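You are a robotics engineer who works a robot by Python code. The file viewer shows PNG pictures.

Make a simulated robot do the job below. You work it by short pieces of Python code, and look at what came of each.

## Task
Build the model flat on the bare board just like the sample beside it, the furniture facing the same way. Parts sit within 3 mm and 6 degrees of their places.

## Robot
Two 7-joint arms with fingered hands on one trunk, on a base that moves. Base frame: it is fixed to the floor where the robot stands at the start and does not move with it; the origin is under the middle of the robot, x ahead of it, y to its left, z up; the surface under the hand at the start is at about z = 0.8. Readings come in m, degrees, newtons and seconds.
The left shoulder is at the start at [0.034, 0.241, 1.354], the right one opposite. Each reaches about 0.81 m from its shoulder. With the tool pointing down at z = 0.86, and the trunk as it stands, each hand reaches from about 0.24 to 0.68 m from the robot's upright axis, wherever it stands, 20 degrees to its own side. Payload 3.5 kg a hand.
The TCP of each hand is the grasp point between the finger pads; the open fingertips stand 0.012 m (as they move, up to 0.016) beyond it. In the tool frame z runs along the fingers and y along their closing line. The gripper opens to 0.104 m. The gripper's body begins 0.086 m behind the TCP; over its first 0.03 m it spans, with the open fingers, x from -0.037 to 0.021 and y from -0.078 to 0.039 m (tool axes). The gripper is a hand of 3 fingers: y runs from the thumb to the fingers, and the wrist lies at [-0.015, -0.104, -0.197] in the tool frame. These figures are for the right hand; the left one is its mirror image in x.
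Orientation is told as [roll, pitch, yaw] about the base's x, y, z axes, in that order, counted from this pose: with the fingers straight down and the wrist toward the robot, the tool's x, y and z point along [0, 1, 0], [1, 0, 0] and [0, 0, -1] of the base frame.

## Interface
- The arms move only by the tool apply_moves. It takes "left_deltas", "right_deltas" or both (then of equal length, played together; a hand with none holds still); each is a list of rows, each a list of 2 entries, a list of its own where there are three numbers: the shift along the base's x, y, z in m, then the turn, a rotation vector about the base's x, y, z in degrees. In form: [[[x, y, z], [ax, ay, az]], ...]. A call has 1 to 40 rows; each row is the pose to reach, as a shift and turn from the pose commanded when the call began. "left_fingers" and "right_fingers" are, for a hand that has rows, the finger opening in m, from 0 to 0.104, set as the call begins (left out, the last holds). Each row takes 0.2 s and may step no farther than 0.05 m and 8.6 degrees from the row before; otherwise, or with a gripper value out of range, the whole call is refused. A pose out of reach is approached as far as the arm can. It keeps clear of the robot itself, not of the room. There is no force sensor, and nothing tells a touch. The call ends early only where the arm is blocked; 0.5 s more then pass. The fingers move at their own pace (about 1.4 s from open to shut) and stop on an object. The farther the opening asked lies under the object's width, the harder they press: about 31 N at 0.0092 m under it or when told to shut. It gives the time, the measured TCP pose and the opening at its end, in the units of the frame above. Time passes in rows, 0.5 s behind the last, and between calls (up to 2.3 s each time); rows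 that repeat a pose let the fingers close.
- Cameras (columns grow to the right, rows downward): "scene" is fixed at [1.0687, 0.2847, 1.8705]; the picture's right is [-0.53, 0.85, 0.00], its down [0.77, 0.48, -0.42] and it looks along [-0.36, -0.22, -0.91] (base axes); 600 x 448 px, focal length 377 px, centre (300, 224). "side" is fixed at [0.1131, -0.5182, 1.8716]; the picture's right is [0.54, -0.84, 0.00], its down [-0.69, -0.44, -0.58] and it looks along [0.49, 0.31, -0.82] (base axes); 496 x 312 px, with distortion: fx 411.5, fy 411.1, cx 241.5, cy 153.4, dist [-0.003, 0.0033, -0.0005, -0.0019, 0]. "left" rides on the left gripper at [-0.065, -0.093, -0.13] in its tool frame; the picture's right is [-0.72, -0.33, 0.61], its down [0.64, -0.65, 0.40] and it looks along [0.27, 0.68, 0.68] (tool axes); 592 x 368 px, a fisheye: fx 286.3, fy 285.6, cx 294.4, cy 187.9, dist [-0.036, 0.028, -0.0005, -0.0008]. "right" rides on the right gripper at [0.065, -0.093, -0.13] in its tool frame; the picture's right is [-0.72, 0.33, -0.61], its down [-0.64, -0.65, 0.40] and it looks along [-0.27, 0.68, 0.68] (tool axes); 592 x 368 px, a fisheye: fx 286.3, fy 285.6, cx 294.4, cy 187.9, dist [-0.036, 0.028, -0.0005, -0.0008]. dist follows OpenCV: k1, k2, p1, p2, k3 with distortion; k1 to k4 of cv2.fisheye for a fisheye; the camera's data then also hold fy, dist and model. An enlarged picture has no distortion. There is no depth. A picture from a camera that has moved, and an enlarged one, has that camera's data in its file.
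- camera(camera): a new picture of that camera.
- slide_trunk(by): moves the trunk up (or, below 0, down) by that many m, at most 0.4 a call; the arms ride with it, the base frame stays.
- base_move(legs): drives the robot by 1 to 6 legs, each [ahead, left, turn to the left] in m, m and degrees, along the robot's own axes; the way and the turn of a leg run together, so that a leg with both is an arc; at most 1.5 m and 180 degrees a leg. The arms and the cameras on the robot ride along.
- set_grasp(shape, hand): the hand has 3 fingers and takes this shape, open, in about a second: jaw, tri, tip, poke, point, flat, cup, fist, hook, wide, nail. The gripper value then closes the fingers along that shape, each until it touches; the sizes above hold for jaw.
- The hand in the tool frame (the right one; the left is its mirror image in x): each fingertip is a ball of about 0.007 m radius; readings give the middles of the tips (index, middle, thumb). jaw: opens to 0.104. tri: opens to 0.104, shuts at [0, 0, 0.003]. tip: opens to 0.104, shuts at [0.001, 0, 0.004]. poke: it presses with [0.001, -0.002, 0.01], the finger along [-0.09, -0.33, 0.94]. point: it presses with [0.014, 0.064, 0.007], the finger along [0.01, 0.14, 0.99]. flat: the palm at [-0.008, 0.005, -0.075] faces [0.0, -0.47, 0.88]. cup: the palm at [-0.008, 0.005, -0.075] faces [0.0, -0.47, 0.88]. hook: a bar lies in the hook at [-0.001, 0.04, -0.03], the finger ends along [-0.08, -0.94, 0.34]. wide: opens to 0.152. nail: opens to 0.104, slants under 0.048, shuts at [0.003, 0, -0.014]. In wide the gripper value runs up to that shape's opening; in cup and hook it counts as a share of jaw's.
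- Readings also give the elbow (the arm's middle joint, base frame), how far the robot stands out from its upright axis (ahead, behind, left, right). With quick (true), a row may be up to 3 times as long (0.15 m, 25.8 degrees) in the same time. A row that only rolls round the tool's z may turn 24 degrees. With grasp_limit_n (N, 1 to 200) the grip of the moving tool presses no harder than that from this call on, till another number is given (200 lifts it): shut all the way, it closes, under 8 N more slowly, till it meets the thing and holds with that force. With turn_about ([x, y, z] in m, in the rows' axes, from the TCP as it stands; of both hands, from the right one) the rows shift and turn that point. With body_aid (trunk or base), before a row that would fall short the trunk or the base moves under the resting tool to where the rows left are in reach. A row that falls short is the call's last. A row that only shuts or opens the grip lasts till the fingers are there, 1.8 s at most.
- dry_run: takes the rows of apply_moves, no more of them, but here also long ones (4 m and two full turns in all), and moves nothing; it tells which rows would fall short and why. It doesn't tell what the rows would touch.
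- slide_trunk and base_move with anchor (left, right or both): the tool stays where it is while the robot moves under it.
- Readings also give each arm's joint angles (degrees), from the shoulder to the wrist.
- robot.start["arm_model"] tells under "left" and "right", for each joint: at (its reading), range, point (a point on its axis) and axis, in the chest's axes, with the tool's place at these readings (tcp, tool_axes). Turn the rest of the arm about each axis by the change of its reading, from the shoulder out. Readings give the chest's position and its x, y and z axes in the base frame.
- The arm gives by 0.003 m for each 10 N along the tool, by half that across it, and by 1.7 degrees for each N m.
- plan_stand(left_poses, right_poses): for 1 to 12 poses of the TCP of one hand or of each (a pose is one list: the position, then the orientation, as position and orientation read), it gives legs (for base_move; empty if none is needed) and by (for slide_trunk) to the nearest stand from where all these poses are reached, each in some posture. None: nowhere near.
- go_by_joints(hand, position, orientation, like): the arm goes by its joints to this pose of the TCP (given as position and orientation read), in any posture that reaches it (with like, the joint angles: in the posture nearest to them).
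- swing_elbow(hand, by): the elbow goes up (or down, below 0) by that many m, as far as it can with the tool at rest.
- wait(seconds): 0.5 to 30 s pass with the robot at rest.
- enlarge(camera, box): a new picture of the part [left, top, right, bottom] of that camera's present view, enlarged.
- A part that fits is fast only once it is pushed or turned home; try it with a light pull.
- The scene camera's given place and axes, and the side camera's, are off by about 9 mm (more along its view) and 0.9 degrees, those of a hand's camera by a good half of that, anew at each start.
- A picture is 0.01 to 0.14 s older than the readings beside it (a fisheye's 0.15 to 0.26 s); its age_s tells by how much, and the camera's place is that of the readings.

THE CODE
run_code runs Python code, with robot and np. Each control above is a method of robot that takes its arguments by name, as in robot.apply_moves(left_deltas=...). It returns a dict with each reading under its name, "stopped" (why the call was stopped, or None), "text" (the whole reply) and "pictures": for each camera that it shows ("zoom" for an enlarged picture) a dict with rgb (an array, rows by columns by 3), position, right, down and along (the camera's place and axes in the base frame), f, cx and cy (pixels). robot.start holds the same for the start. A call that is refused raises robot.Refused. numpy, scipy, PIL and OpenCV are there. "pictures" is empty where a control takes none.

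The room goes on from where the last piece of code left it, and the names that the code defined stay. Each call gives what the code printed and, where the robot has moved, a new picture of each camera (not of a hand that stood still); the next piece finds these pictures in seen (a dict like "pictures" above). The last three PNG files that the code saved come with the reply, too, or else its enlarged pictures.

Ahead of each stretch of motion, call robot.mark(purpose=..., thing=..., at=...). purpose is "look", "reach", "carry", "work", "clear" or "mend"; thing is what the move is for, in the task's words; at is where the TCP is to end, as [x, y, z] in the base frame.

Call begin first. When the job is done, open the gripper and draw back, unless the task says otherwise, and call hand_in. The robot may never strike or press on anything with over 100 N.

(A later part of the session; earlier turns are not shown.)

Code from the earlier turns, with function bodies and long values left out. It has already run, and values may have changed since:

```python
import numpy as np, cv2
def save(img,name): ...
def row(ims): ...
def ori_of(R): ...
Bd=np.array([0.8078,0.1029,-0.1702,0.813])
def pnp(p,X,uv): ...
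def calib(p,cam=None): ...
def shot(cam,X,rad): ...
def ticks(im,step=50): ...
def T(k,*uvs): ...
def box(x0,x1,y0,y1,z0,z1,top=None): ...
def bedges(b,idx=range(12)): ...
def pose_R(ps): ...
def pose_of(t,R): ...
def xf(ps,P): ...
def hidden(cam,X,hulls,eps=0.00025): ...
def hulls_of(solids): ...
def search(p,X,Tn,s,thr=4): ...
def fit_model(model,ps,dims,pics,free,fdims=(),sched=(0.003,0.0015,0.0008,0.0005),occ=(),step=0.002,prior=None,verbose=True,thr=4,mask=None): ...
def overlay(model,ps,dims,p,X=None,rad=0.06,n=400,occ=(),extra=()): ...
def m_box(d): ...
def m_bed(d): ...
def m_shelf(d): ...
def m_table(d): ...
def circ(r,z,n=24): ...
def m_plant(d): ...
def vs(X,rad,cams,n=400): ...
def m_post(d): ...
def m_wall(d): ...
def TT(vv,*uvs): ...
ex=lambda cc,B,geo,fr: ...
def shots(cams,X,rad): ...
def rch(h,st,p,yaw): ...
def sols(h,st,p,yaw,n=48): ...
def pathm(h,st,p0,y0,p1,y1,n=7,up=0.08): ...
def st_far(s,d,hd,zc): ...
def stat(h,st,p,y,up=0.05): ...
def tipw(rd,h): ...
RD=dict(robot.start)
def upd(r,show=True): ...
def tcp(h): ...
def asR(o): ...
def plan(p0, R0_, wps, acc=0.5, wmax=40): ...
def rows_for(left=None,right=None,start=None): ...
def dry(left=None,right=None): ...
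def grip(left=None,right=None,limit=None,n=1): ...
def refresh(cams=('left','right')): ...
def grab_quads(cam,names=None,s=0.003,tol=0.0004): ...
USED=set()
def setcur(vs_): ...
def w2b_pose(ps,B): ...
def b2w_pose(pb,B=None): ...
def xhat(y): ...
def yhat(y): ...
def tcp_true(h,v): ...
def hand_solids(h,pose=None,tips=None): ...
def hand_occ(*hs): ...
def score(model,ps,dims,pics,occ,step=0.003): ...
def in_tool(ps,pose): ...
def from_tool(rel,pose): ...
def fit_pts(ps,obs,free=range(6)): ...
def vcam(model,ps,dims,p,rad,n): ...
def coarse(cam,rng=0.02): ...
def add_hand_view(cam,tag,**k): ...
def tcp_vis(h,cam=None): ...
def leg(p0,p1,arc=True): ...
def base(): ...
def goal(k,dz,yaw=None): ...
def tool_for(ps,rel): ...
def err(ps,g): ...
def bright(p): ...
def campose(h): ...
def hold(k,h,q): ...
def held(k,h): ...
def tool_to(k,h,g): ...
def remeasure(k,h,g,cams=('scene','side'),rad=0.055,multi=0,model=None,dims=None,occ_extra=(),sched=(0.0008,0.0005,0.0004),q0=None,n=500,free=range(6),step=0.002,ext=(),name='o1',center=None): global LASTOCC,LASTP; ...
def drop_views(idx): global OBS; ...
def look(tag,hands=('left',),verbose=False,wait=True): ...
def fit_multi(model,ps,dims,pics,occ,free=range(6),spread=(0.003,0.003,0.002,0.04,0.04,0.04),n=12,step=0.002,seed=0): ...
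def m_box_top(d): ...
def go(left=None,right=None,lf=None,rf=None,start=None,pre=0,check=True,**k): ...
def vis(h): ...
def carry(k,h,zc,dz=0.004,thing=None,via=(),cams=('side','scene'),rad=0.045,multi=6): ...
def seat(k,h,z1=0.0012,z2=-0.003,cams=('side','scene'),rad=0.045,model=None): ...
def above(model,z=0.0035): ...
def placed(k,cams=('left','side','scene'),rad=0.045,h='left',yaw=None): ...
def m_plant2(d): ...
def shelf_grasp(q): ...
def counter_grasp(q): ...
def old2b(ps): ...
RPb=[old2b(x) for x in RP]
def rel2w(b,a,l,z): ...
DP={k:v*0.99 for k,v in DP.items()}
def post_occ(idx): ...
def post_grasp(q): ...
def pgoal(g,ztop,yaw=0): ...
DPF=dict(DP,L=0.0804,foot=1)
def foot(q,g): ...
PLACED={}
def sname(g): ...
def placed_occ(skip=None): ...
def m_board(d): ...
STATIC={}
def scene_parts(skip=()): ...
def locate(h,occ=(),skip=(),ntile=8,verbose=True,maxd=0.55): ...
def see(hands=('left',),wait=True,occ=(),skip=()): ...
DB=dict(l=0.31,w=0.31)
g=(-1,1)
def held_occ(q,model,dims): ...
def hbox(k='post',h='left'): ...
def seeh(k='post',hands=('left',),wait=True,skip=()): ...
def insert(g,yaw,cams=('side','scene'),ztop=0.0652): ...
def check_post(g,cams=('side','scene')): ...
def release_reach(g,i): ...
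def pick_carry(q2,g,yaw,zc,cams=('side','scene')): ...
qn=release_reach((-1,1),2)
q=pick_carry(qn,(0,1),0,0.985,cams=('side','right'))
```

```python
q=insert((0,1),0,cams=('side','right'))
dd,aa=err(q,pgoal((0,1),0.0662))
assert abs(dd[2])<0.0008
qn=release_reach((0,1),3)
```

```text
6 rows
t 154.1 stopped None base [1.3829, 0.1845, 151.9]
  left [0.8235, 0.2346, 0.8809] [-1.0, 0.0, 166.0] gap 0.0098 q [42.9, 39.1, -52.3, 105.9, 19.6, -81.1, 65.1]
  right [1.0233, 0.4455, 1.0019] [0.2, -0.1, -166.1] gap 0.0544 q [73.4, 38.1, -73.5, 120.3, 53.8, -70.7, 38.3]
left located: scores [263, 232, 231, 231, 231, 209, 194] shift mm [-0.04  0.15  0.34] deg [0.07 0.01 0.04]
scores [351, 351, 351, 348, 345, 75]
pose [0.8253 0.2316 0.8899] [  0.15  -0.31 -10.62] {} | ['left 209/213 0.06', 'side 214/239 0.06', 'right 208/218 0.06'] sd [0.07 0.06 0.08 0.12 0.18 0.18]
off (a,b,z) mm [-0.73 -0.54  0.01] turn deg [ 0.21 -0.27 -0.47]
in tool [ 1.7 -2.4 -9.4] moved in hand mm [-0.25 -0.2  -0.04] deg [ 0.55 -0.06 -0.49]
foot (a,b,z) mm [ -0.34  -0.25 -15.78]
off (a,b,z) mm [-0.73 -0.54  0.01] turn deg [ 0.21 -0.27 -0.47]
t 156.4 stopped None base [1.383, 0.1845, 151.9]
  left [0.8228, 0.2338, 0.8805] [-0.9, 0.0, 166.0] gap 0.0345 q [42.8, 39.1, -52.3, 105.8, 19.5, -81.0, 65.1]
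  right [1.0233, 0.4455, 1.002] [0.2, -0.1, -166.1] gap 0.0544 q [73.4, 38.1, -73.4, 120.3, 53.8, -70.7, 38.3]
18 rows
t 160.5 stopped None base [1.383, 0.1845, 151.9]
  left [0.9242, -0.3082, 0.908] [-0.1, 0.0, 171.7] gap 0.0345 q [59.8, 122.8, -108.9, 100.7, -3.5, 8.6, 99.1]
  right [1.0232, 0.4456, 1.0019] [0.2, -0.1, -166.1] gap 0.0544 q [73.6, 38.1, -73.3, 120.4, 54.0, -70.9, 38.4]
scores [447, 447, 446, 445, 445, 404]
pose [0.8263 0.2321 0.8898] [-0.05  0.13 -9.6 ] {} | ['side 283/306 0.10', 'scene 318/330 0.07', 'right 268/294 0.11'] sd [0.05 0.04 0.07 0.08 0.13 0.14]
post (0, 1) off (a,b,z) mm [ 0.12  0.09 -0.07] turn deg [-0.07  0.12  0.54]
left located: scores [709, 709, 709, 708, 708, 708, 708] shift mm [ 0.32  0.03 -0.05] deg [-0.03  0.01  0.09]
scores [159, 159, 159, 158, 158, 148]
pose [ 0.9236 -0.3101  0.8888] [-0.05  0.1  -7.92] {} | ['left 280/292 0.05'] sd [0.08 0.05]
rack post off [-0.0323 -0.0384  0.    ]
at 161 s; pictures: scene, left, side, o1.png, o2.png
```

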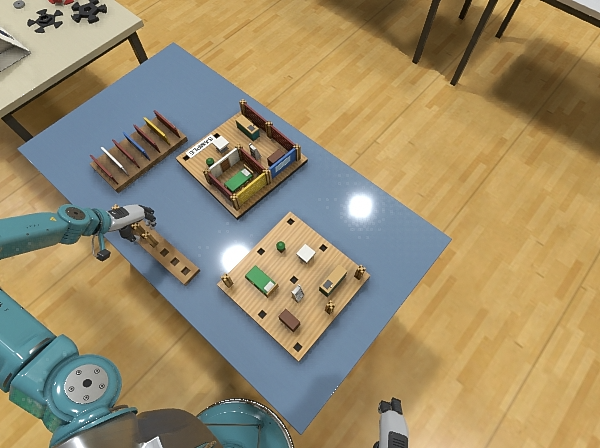

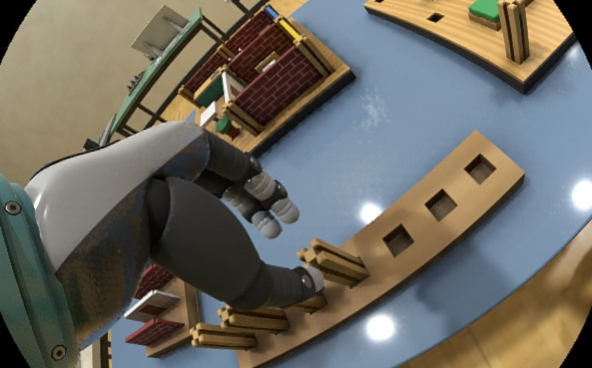

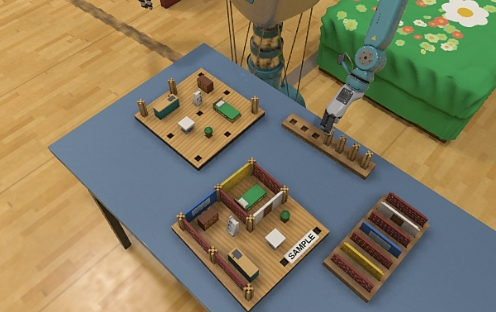

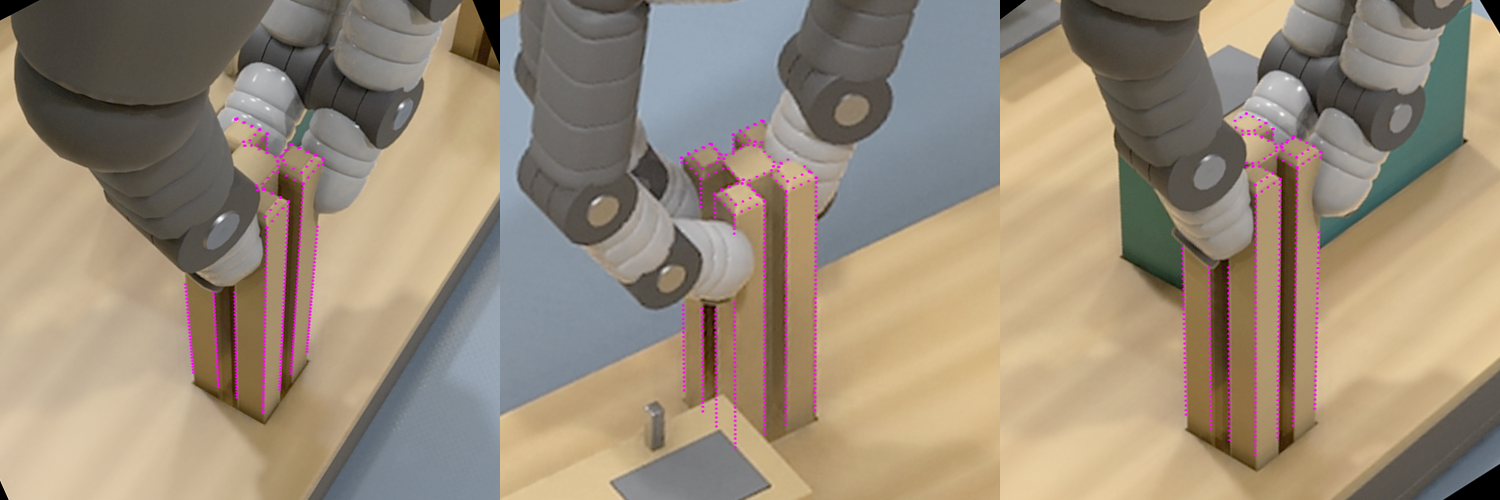

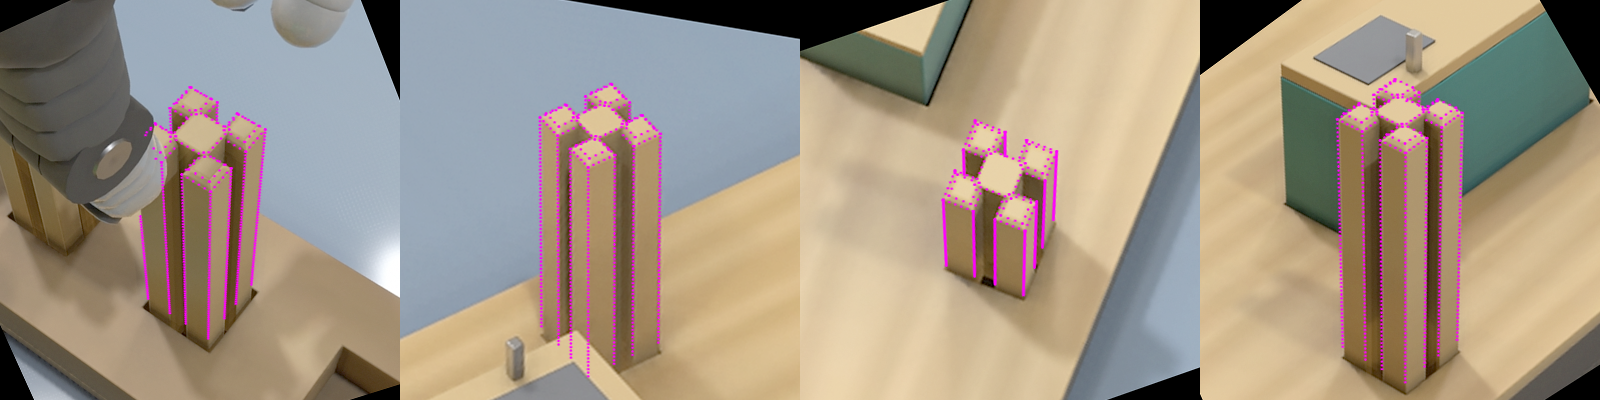

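```python
q=pick_carry(qn,(1,1),-90,0.99,cams=('side','right','scene'))
```

```text
4 rows
t 162.1 stopped None base [1.383, 0.1845, 151.9]
  left [0.9215, -0.3067, 0.8803] [-0.1, 0.1, 172.2] gap 0.0345 q [66.5, 119.9, -115.5, 98.2, -3.1, 6.9, 96.8]
  right [1.0232, 0.4455, 1.0019] [0.2, -0.1, -166.1] gap 0.0544 q [73.6, 38.1, -73.3, 120.4, 54.0, -70.9, 38.4]
t 163.5 stopped None base [1.3829, 0.1845, 151.9]
  left [0.9217, -0.3067, 0.8805] [-0.1, 0.1, 172.2] gap 0.0116 q [66.4, 119.9, -115.4, 98.3, -3.1, 6.8, 96.8]
  right [1.0232, 0.4455, 1.0019] [0.2, -0.1, -166.1] gap 0.0544 q [73.6, 38.1, -73.3, 120.4, 54.0, -70.9, 38.4]
left located: scores [446, 442, 208, 198, 190, 188, 177] shift mm [ 1.17 -1.19 -0.36] deg [-0.1   0.04  0.05]
[0.9566 0.2102 0.9032] [-0.0802  0.0699 78.2296]
23 rows
t 168.4 stopped None base [1.383, 0.1845, 151.9]
  left [0.9575, 0.2103, 0.9031] [-0.2, 0.3, 78.3] gap 0.0115 q [-58.9, 139.9, 23.4, 116.6, -18.7, 4.9, 100.1]
  right [1.0232, 0.4455, 1.0019] [0.2, -0.1, -166.1] gap 0.0544 q [73.3, 38.1, -73.5, 120.2, 53.7, -70.6, 38.3]
left located: scores [158, 158, 158, 149, 149, 149, 145] shift mm [ 0.92 -0.34  0.41] deg [-0.08  0.08  0.01]
scores [437, 437, 437, 306, 302, 233, 114, 109, 99, 96, 89, 72]
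pose [0.9551 0.2077 0.9123] [  0.34   3.63 -96.24] {} | ['left 272/285 0.05', 'side 295/320 0.07', 'right 219/222 0.09', 'scene 0/0 -1.00'] sd [0.05 0.06 0.09 0.07 0.06 0.13]
off (a,b,z) mm [ 1.23 -1.24  0.6 ] turn deg [-0.18  3.64  3.91]
in tool [ 1.3 -2.6 -9.3] moved in hand mm [ 0.66 -1.14  0.84] deg [0.76 3.62 3.77]
foot (a,b,z) mm [-3.97 -1.67  6.77]
at 169 s; pictures: scene, left, side, o1.png
```

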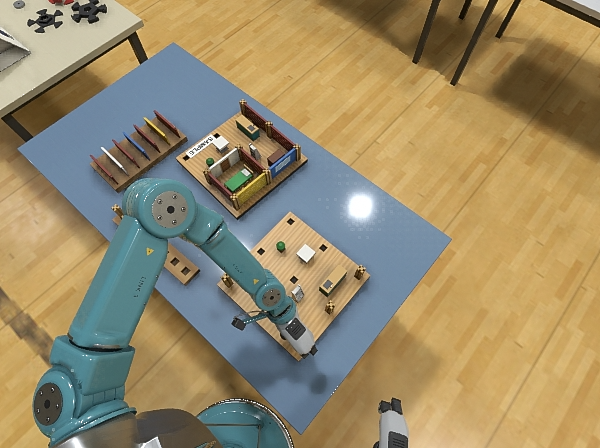

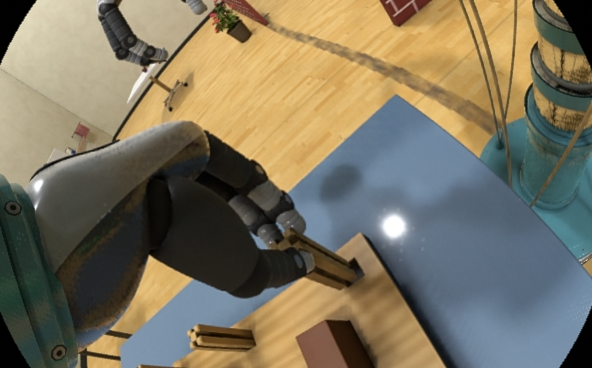

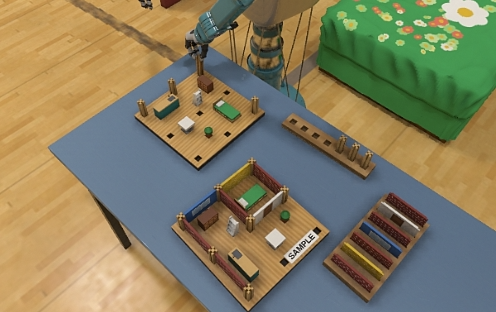

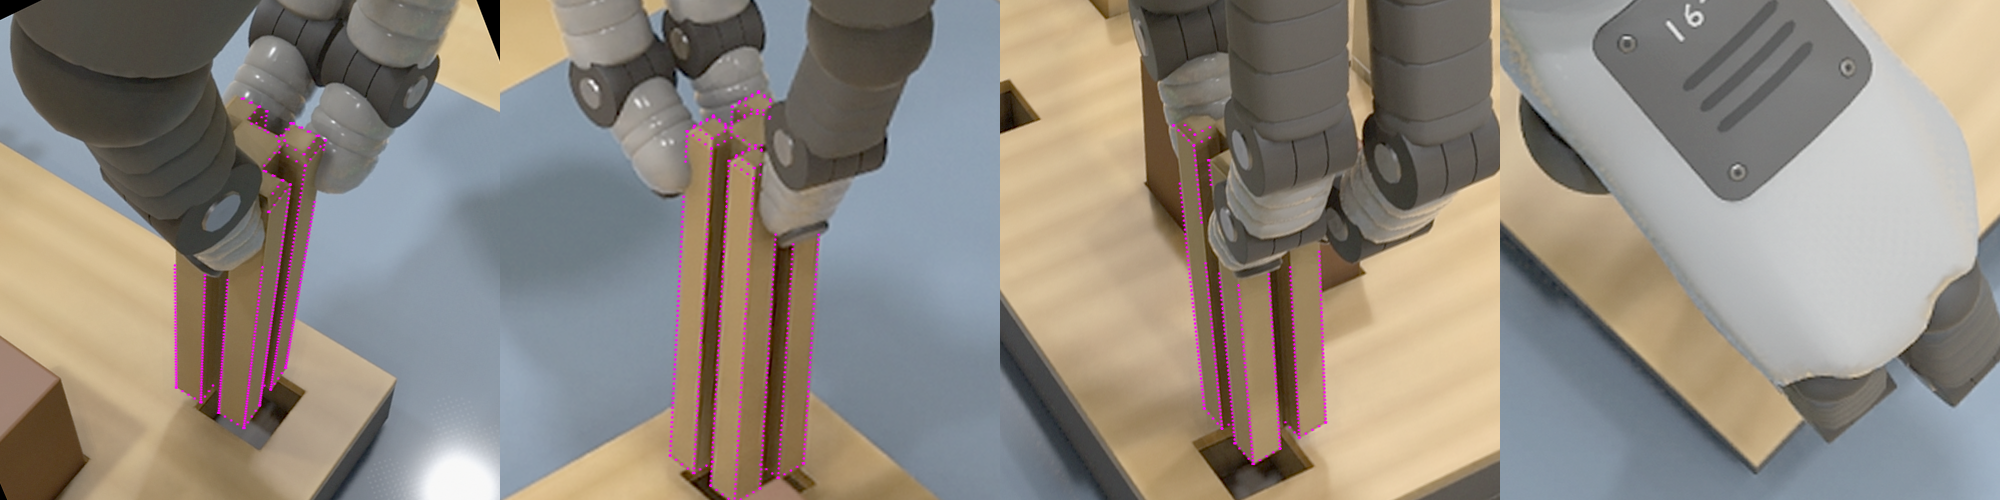

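```python
def align(g,yaw,cams):
    go([(*tool_to('post','left',pgoal(g,0.085,yaw)),0.02)],start=vis('left')); seeh(skip=(sname(g),))
    q=remeasure('post','left',pgoal(g,0.085,yaw),cams=cams,rad=0.055,multi=3,dims=DPF,occ_extra=placed_occ(),name='o2'); return q,foot(q,g)
q,d_=align((1,1),-90,('side','right'))
if np.abs(d_[:2]).max()<0.0015: q=insert((1,1),-90,cams=('side','right'))
```

```text
4 rows
t 170.2 stopped None base [1.383, 0.1845, 151.9]
  left [0.9555, 0.2117, 0.9002] [-3.7, -0.4, 74.8] gap 0.0115 q [-62.3, 138.7, 27.2, 111.4, -18.7, 13.7, 98.2]
  right [1.0233, 0.4456, 1.0019] [0.2, -0.1, -166.1] gap 0.0544 q [73.3, 38.1, -73.5, 120.2, 53.7, -70.6, 38.3]
left located: scores [146, 146, 146, 145, 144, 143, 142] shift mm [-0.83  0.36 -0.18] deg [0.04 0.26 0.08]
scores [431, 431, 420, 396, 392, 77]
pose [0.9534 0.2092 0.909 ] [   0.37    0.22 -100.23] {} | ['left 284/293 0.11', 'side 284/307 0.07', 'right 230/240 0.10'] sd [0.05 0.07 0.1  0.08 0.06 0.14]
off (a,b,z) mm [-0.75  0.    0.29] turn deg [ 0.32  0.28 -0.09]
in tool [  0.9  -3.1 -10.4] moved in hand mm [ 0.19 -0.61  1.08] deg [-0.06 -0.03 -0.4 ]
foot (a,b,z) mm [-1.16  0.46  3.3 ]
5 rows
t 172.1 stopped None base [1.383, 0.1845, 151.9]
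  left [0.9572, 0.2124, 0.8805] [-3.9, -0.1, 74.7] gap 0.0117 q [-66.3, 139.1, 28.5, 109.3, -18.7, 12.8, 96.7]
  right [1.0233, 0.4455, 1.0019] [0.2, -0.1, -166.1] gap 0.0544 q [73.3, 38.1, -73.5, 120.2, 53.7, -70.6, 38.3]
left located: scores [143, 143, 143, 143, 143, 143, 65] shift mm [ 0.9   0.85 -1.18] deg [-0.06  0.25  0.14]
scores [292, 292, 292, 291, 206, 84]
pose [0.9541 0.2092 0.89  ] [ -0.44   0.06 -99.37] {} | ['left 206/210 0.08', 'side 209/229 0.07', 'right 129/148 0.10'] sd [0.05 0.08 0.1  0.12 0.09 0.17]
off (a,b,z) mm [-0.05  0.11  0.16] turn deg [-0.44 -0.01  0.77]
in tool [  0.9  -3.2 -10.9] moved in hand mm [ 0.04 -0.02  0.56] deg [-0.42  0.02  0.84]
foot (a,b,z) mm [ -0.02  -0.52 -15.64]
at 173 s; pictures: scene, left, side, o2.png, o1.png
```

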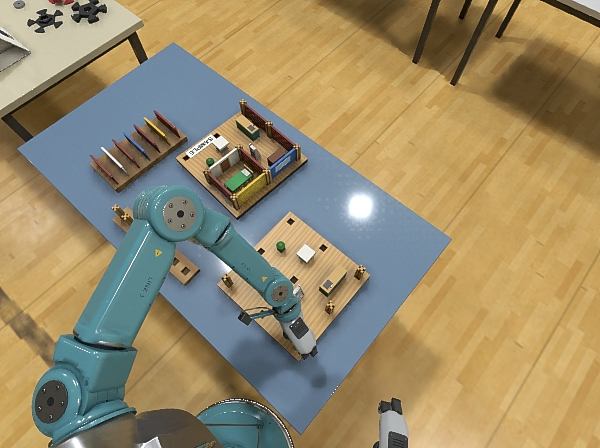

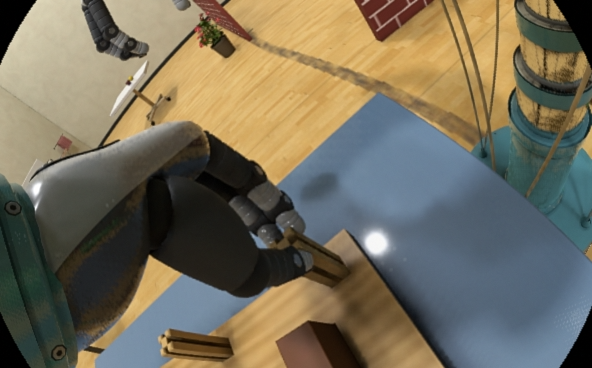

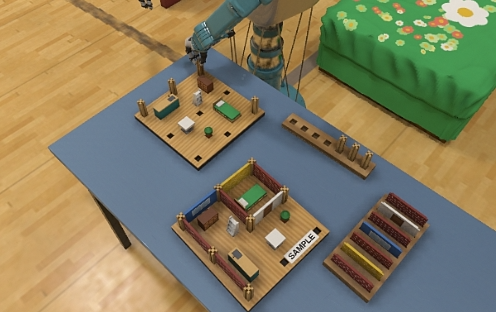

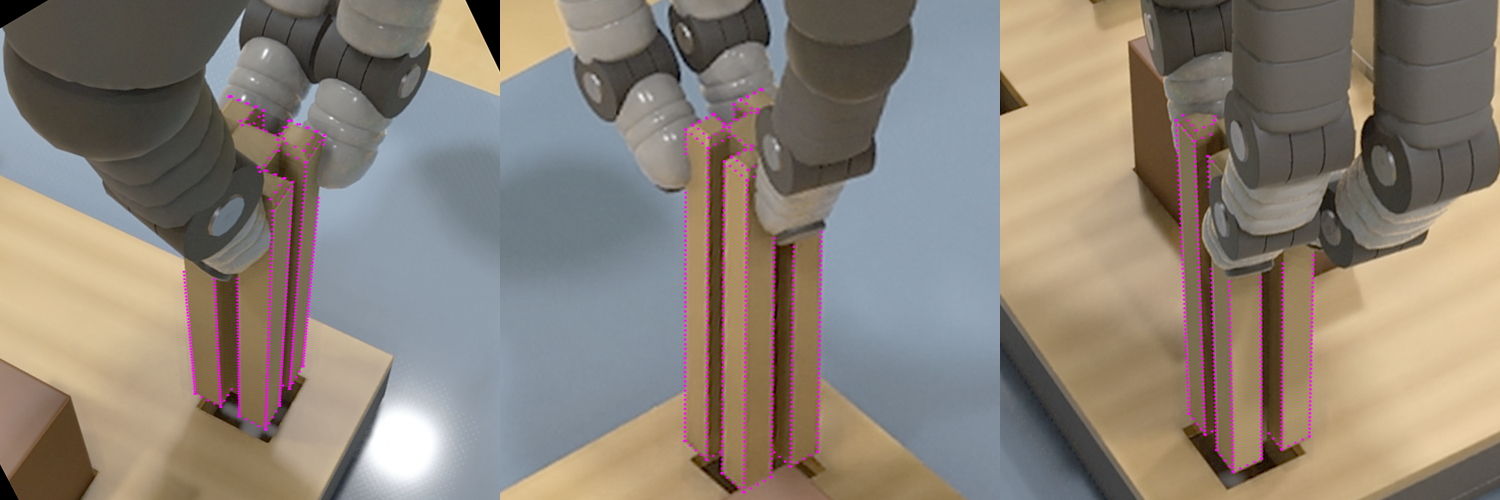

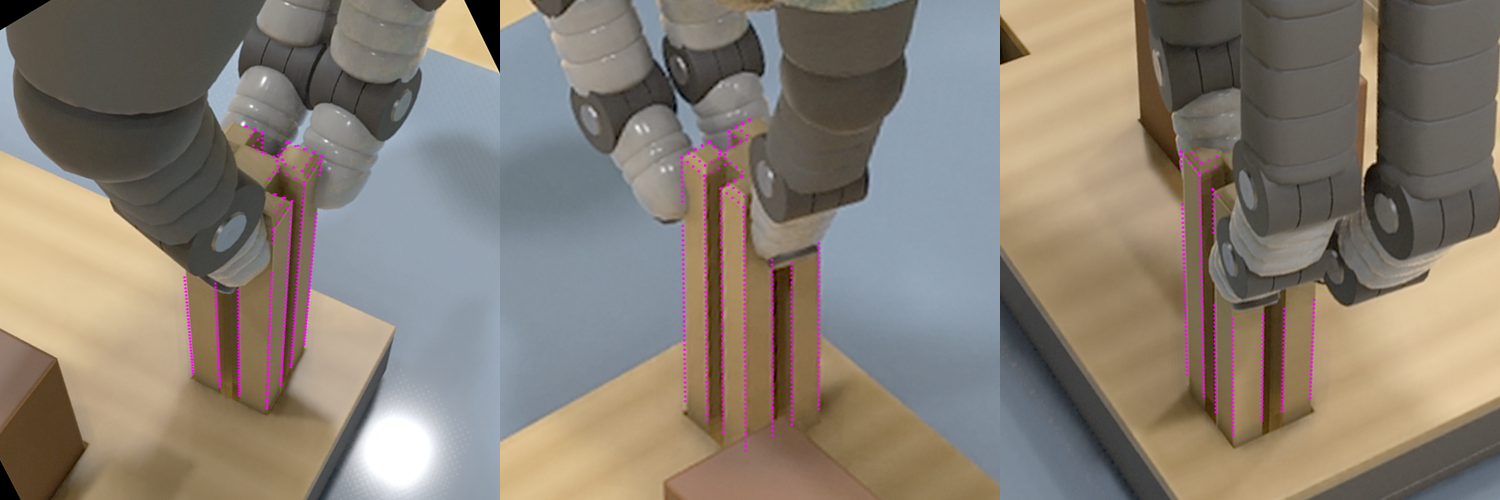

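```python
qn=release_reach((1,1),4)
```

```text
t 174.3 stopped None base [1.3829, 0.1845, 151.9]
  left [0.9566, 0.2107, 0.8801] [-3.9, 0.0, 74.7] gap 0.0333 q [-66.5, 139.2, 28.5, 109.2, -18.7, 12.9, 96.7]
  right [1.0232, 0.4455, 1.002] [0.2, -0.1, -166.1] gap 0.0544 q [73.3, 38.1, -73.5, 120.2, 53.7, -70.6, 38.3]
19 rows
t 178.5 stopped None base [1.383, 0.1845, 151.9]
  left [0.9168, -0.3543, 0.9092] [-0.5, -0.2, 172.0] gap 0.0329 q [59.2, 119.3, -111.1, 88.4, 8.3, 18.1, 88.8]
  right [1.0233, 0.4456, 1.0019] [0.2, -0.1, -166.1] gap 0.0544 q [73.2, 38.1, -73.5, 120.2, 53.7, -70.6, 38.3]
scores [349, 348, 348, 348, 348, 348]
pose [0.9542 0.2091 0.8899] [-1.17  1.12 -9.96] {} | ['side 275/306 0.10', 'scene 90/369 0.07', 'right 288/306 0.07'] sd [0.04 0.04 0.07 0.3  0.28 0.17]
post (1, 1) off (a,b,z) mm [0.11 0.05 0.  ] turn deg [-1.34  0.9   0.19]
left located: scores [762, 761, 761, 761, 761, 337, 323] shift mm [1.36 0.07 0.48] deg [-0.06  0.13  0.02]
scores [157, 157, 157, 157, 157, 151]
pose [ 0.9171 -0.3548  0.8888] [-0.06 -0.04 -7.79] {} | ['left 282/293 0.05'] sd [0.08 0.04]
rack post off [-0.1518 -0.0672  0.    ]
at 179 s; pictures: scene, left, side, o2.png
```

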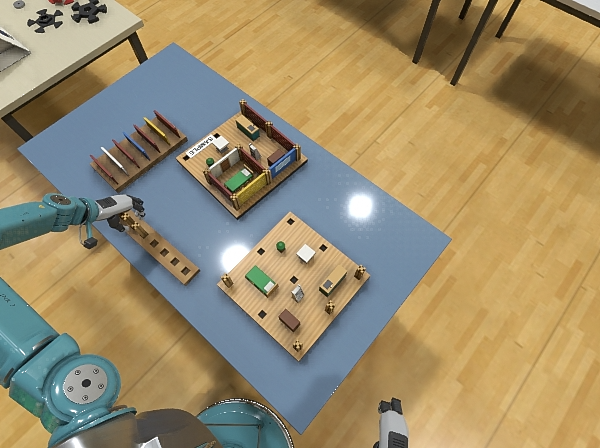

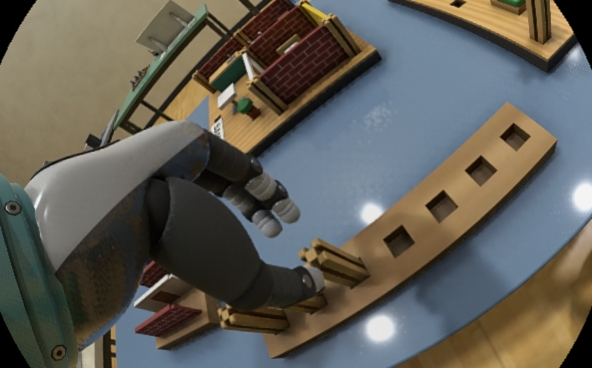

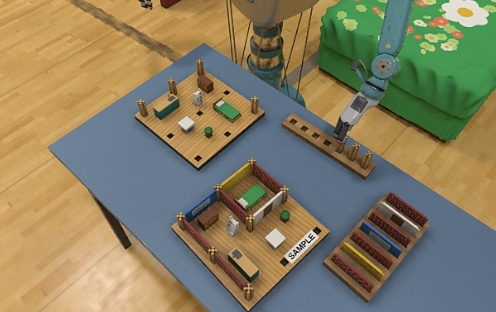

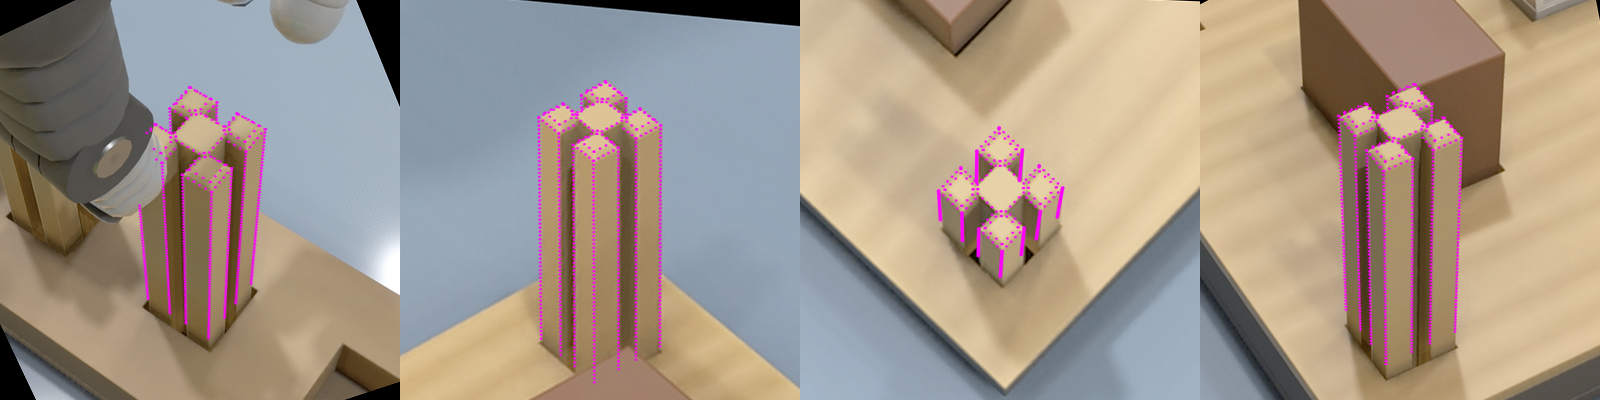

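```python
def check_post(g,cams=('side','scene')):
    gl=pgoal(g,0.0662); pics=[bright(p) for p in shots(cams,gl[:3]-[0,0,0.03],0.045)]; occ=hand_occ('left','right')+placed_occ(g)
    qq=fit_multi(m_post,gl,dict(DP,L=0.063),pics,occ,n=3,free=[0,1,2,5],spread=(0.0005,0.0005,0.0005,0,0,0.01)); print('post',g,end=' '); err(qq,gl); PLACED[g]=qq
    STATIC[g]=(m_post,DP|{'L':0.064},w2b_pose(qq,Bd))
    return [overlay(m_post,qq,dict(DP,L=0.063),p,rad=0.042,occ=occ) for p in pics]
save(row(check_post((1,1),('side','scene','right'))),'o2')
q=pick_carry(qn,(0,0),0,0.98,cams=('side','right','scene'))
```

```text
scores [334, 334, 333, 333, 332, 167]
pose [0.9542 0.2091 0.8899] [ 0.    0.   -9.58] {} | ['side 291/306 0.09', 'scene 87/360 0.09', 'right 278/300 0.07'] sd [0.04 0.04 0.07 0.16]
post (1, 1) off (a,b,z) mm [0.1  0.   0.07] turn deg [0.   0.   0.57]
4 rows
t 180.3 stopped None base [1.383, 0.1845, 151.9]
  left [0.9165, -0.3517, 0.8814] [-0.1, 0.1, 172.0] gap 0.0329 q [65.7, 116.3, -117.7, 85.9, 9.8, 16.4, 85.4]
  right [1.0233, 0.4456, 1.0019] [0.2, -0.1, -166.1] gap 0.0544 q [73.2, 38.1, -73.5, 120.2, 53.7, -70.6, 38.3]
t 181.7 stopped None base [1.3829, 0.1845, 151.9]
  left [0.9165, -0.3517, 0.8812] [-0.1, 0.1, 172.0] gap 0.012 q [65.7, 116.3, -117.7, 86.0, 9.8, 16.4, 85.3]
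  right [1.0232, 0.4455, 1.0019] [0.2, -0.1, -166.1] gap 0.0544 q [73.2, 38.1, -73.5, 120.2, 53.7, -70.6, 38.3]
left located: scores [248, 247, 247, 244, 176, 129, 123] shift mm [ 0.3  -1.07  0.74] deg [-0.4   0.27  0.05]
[0.8031 0.1071 0.9038] [  0.2277  -0.1077 167.9478]
20 rows
t 186.2 stopped None base [1.383, 0.1845, 151.9]
  left [0.8017, 0.1073, 0.9028] [-0.2, 0.1, 168.0] gap 0.0098 q [-56.6, 131.4, 20.6, 114.9, 31.0, -42.3, 116.6]
  right [1.0232, 0.4456, 1.0019] [0.2, -0.1, -166.1] gap 0.0544 q [73.3, 38.1, -73.5, 120.3, 53.8, -70.7, 38.3]
left located: scores [571, 571, 571, 571, 570, 570, 568] shift mm [ 0.6  -0.48  1.14] deg [-0.01  0.   -0.03]
scores [532, 532, 530, 529, 522, 522, 517, 485, 149, 136, 130, 121]
pose [0.8029 0.1038 0.912 ] [ -0.33  -0.16 -16.04] {} | ['left 278/285 0.07', 'side 271/328 0.09', 'right 218/304 0.08', 'scene 189/219 0.08'] sd [0.06 0.05 0.06 0.06 0.08 0.11]
off (a,b,z) mm [-0.32 -0.32  0.3 ] turn deg [-0.29 -0.23 -5.89]
in tool [ 2.4 -1.3 -9.9] moved in hand mm [0.64 0.44 1.99] deg [-0.78  0.22 -5.91]
foot (a,b,z) mm [-0.02 -0.75  6.3 ]
at 187 s; pictures: scene, left, side, o2.png, o1.png
```

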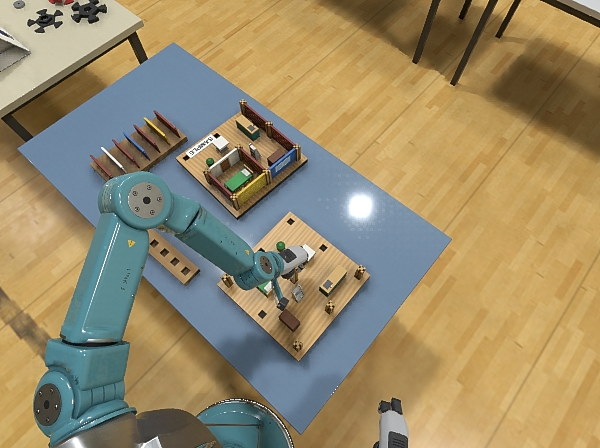

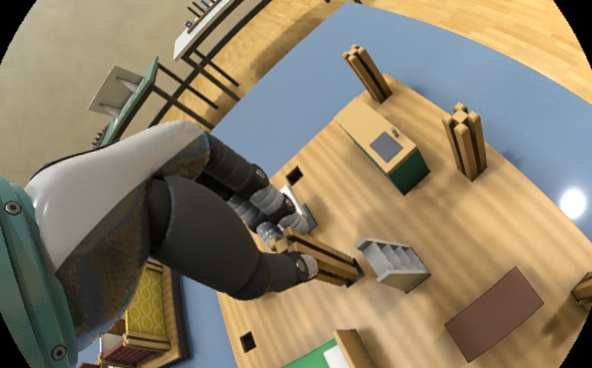

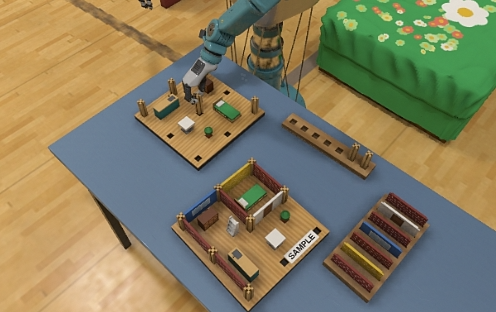

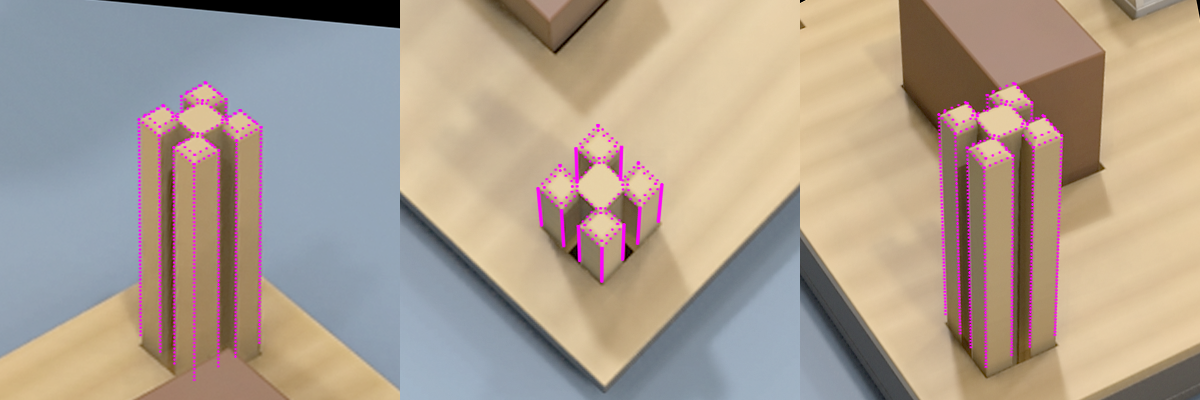

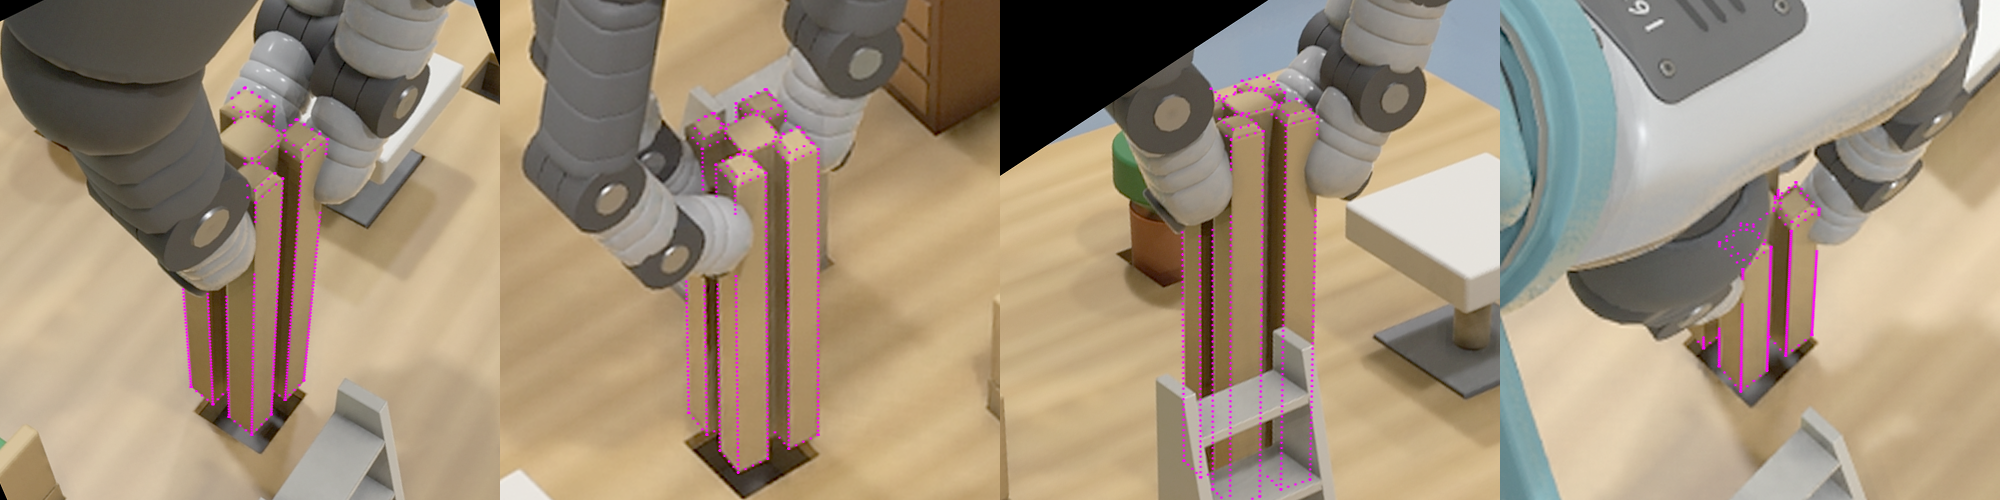

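```python
q,d_=align((0,0),0,('side','scene'))
assert np.abs(d_[:2]).max()<0.0015
q=insert((0,0),0,cams=('side','scene'))
dd,aa=err(q,pgoal((0,0),0.0662)); assert abs(dd[2])<0.0008
qn=release_reach((0,0),5)
```

```text
4 rows
t 187.8 stopped None base [1.383, 0.1845, 151.9]
  left [0.8023, 0.1064, 0.9001] [-0.4, 0.3, 174.1] gap 0.0098 q [-58.6, 132.5, 22.7, 114.8, 33.7, -47.0, 120.7]
  right [1.0232, 0.4455, 1.0019] [0.2, -0.1, -166.1] gap 0.0544 q [73.3, 38.1, -73.5, 120.3, 53.8, -70.7, 38.3]
left located: scores [552, 552, 551, 551, 551, 550, 494] shift mm [ 0.43 -0.87  0.25] deg [ 0.04 -0.02  0.07]
scores [400, 398, 398, 398, 398, 78]
pose [0.8037 0.1038 0.9089] [ -0.23  -0.28 -10.41] {} | ['left 289/297 0.08', 'side 279/311 0.07', 'scene 171/211 0.11'] sd [0.06 0.05 0.07 0.07 0.08 0.15]
off (a,b,z) mm [ 0.54 -0.11  0.2 ] turn deg [-0.18 -0.32 -0.26]
in tool [ 2.4 -1.4 -9.9] moved in hand mm [0.05 0.01 0.03] deg [-0.   -0.01 -0.53]
foot (a,b,z) mm [ 0.99 -0.37  3.2 ]
5 rows
t 189.6 stopped None base [1.3829, 0.1845, 151.9]
  left [0.8018, 0.1084, 0.8802] [-0.6, -0.5, 174.2] gap 0.0098 q [-63.4, 132.7, 24.4, 113.0, 29.6, -47.7, 123.5]
  right [1.0234, 0.4455, 1.002] [0.2, -0.1, -166.1] gap 0.0544 q [73.3, 38.1, -73.5, 120.3, 53.8, -70.7, 38.3]
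left located: scores [443, 443, 443, 443, 443, 168, 145] shift mm [-0.49 -1.63  0.09] deg [0.04 0.02 0.03]
scores [289, 288, 288, 288, 288, 78]
pose [0.8033 0.1043 0.8898] [-0.35  0.3  -9.94] {} | ['left 196/202 0.04', 'side 206/235 0.07', 'scene 102/123 0.05'] sd [0.06 0.06 0.08 0.19 0.26 0.18]
off (a,b,z) mm [ 0.    0.3  -0.07] turn deg [-0.4   0.23  0.21]
in tool [  2.4  -1.4 -10.2] moved in hand mm [-0.   -0.03  0.26] deg [-0.25 -0.14  0.52]
foot (a,b,z) mm [ -0.32  -0.27 -15.87]
off (a,b,z) mm [ 0.    0.3  -0.07] turn deg [-0.4   0.23  0.21]
t 191.5 stopped None base [1.383, 0.1845, 151.9]
  left [0.8014, 0.1069, 0.8805] [-0.6, -0.5, 174.3] gap 0.0316 q [-63.5, 132.7, 24.4, 113.0, 29.5, -47.7, 123.5]
  right [1.0232, 0.4455, 1.0019] [0.2, -0.1, -166.1] gap 0.0544 q [73.3, 38.1, -73.5, 120.3, 53.8, -70.7, 38.3]
18 rows
t 195.4 stopped None base [1.383, 0.1845, 151.9]
  left [0.9099, -0.3985, 0.9068] [0.0, 0.2, 172.6] gap 0.0316 q [69.4, 117.0, -116.1, 75.4, -5.6, 26.4, 99.3]
  right [1.0233, 0.4456, 1.0019] [0.2, -0.1, -166.1] gap 0.0544 q [73.4, 38.1, -73.4, 120.3, 53.8, -70.7, 38.3]
scores [422, 421, 421, 421, 421, 369]
pose [0.8034 0.1038 0.8897] [  0.     0.   -10.93] {} | ['side 291/307 0.08', 'scene 319/326 0.07', 'right 183/285 0.08'] sd [0.04 0.04 0.06 0.14]
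post (0, 0) off (a,b,z) mm [ 0.2  -0.18 -0.18] turn deg [ 0.    0.   -0.79]
left located: scores [335, 334, 333, 332, 332, 332, 212] shift mm [ 0.77  0.32 -0.44] deg [0.04 0.09 0.03]
scores [155, 155, 155, 155, 155, 154]
pose [ 0.911  -0.3993  0.8888] [-0.03  0.14 -7.8 ] {} | ['left 274/287 0.05'] sd [0.08 0.05]
rack post off [0.0252 0.0028 0.    ]
at 196 s; pictures: scene, left, side, o1.png, o2.png
```

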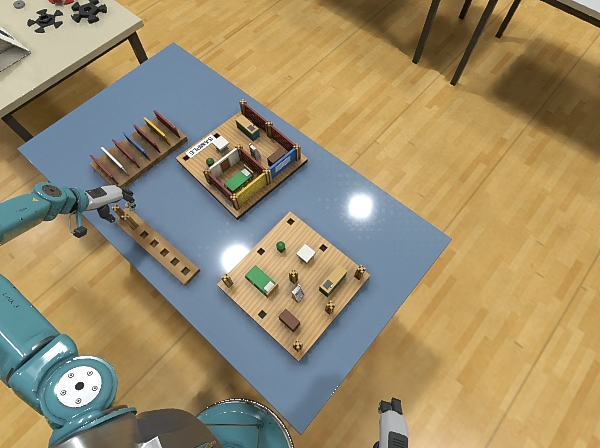

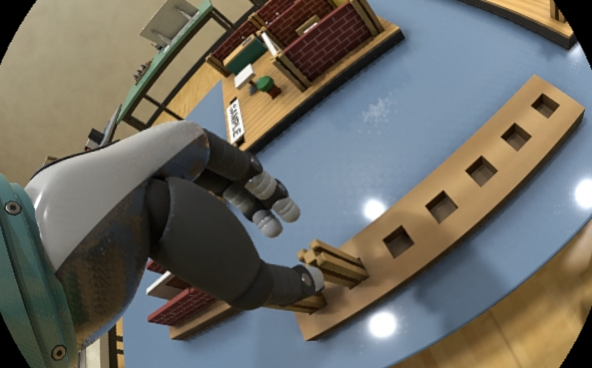

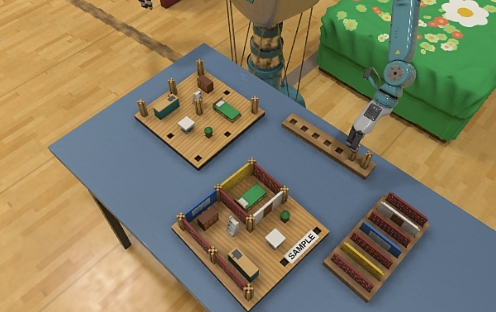

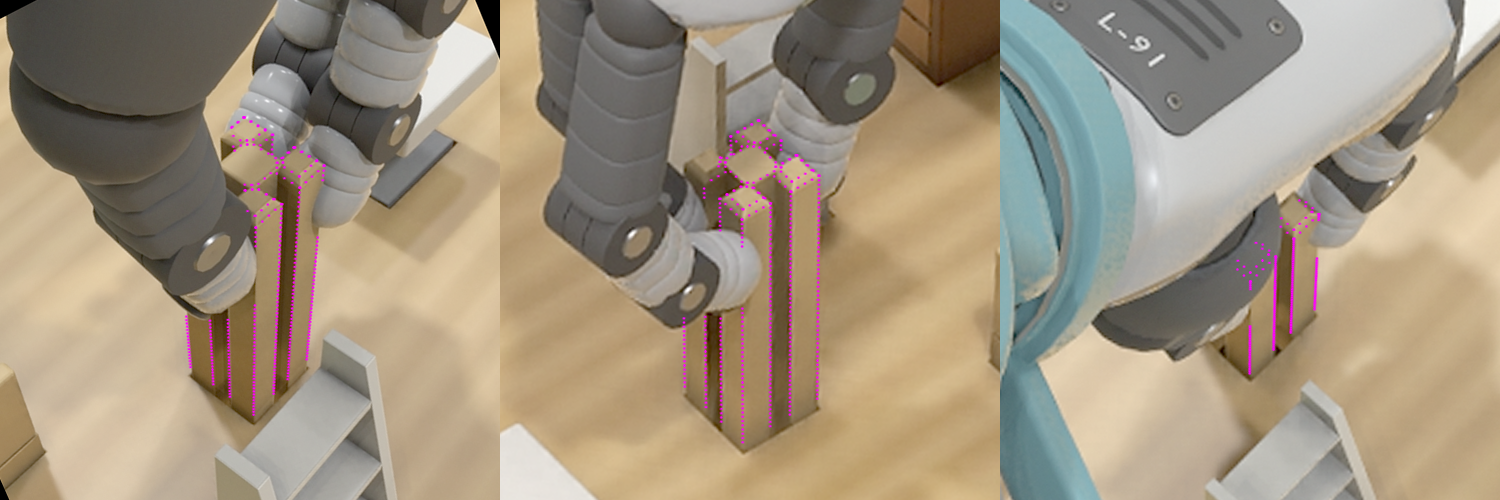

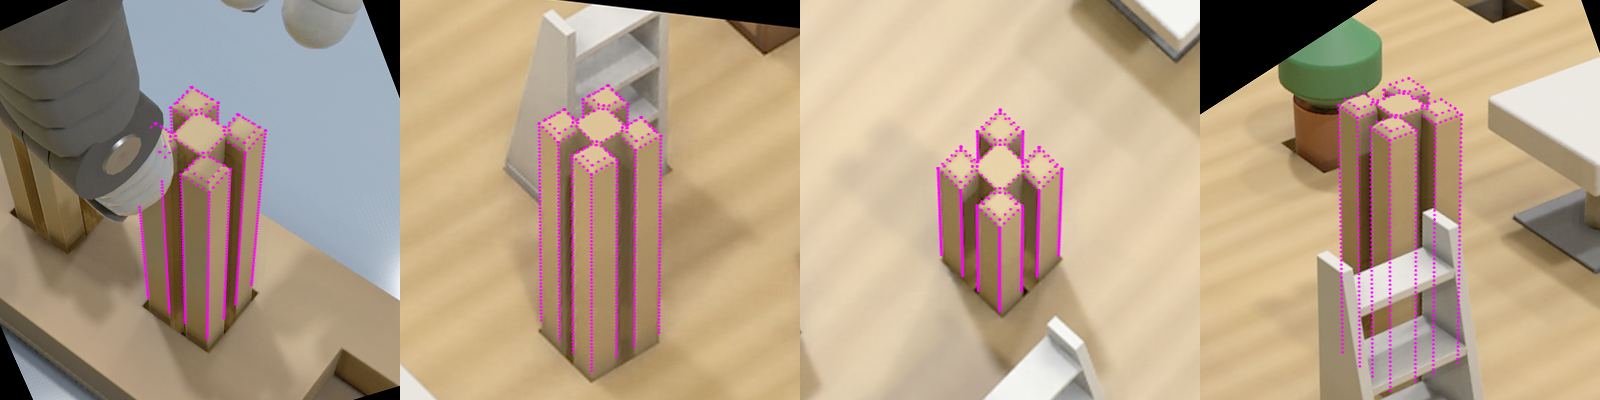

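```python
q=pick_carry(qn,(1,0),-90,0.99,cams=('side','right','scene'))
```

```text
4 rows
t 197.1 stopped None base [1.383, 0.1845, 151.9]
  left [0.9096, -0.3962, 0.8802] [-0.2, 0.0, 172.1] gap 0.0316 q [79.7, 114.5, -125.5, 71.3, -6.1, 26.2, 97.1]
  right [1.0234, 0.4455, 1.0019] [0.2, -0.1, -166.1] gap 0.0544 q [73.0, 38.1, -73.7, 120.0, 53.5, -70.4, 38.2]
t 198.5 stopped None base [1.3829, 0.1845, 151.9]
  left [0.9096, -0.3963, 0.8802] [-0.2, 0.1, 172.1] gap 0.0109 q [79.6, 114.5, -125.5, 71.3, -6.1, 26.2, 97.2]
  right [1.0232, 0.4455, 1.0019] [0.2, -0.1, -166.1] gap 0.0544 q [73.0, 38.1, -73.7, 120.0, 53.5, -70.4, 38.2]
left located: scores [32, 32, 32, 31, 31, 31, 29] shift mm [-0.89  0.19 -0.45] deg [-0.09 -0.1   1.02]
[0.9333 0.0835 0.9011] [-0.1029  0.1708 79.0141]
23 rows
t 203.4 stopped None base [1.383, 0.1845, 151.9]
  left [0.9343, 0.0835, 0.9019] [-0.2, 0.3, 78.1] gap 0.0089 q [15.5, 75.8, -29.6, 115.7, -81.9, 54.0, 126.5]
  right [1.0233, 0.4455, 1.0019] [0.2, -0.1, -166.1] gap 0.0544 q [73.2, 38.1, -73.6, 120.2, 53.6, -70.5, 38.3]
left located: scores [281, 276, 251, 251, 250, 247, 131] shift mm [ 0.25 -1.55 -0.87] deg [-0.03 -0.1   0.01]
scores [206, 202, 199, 198, 194, 189, 163, 133, 121, 116, 109, 102]
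pose [0.9278 0.0793 0.9087] [  -0.38    0.39 -102.46] {} | ['left 98/256 0.16', 'side 262/348 0.09', 'right 57/201 0.23', 'scene 0/0 -1.00'] sd [0.09 0.11 0.17 0.12 0.11 0.26]
off (a,b,z) mm [-3.04 -2.43 -2.94] turn deg [-0.45  0.31 -2.31]
in tool [ 5.9 -5.  -6.7] moved in hand mm [-4.68 -1.3  -3.85] deg [-0.21  0.44 -1.23]
foot (a,b,z) mm [-3.5  -3.06  3.06]
at 204 s; pictures: scene, left, side, o1.png
```

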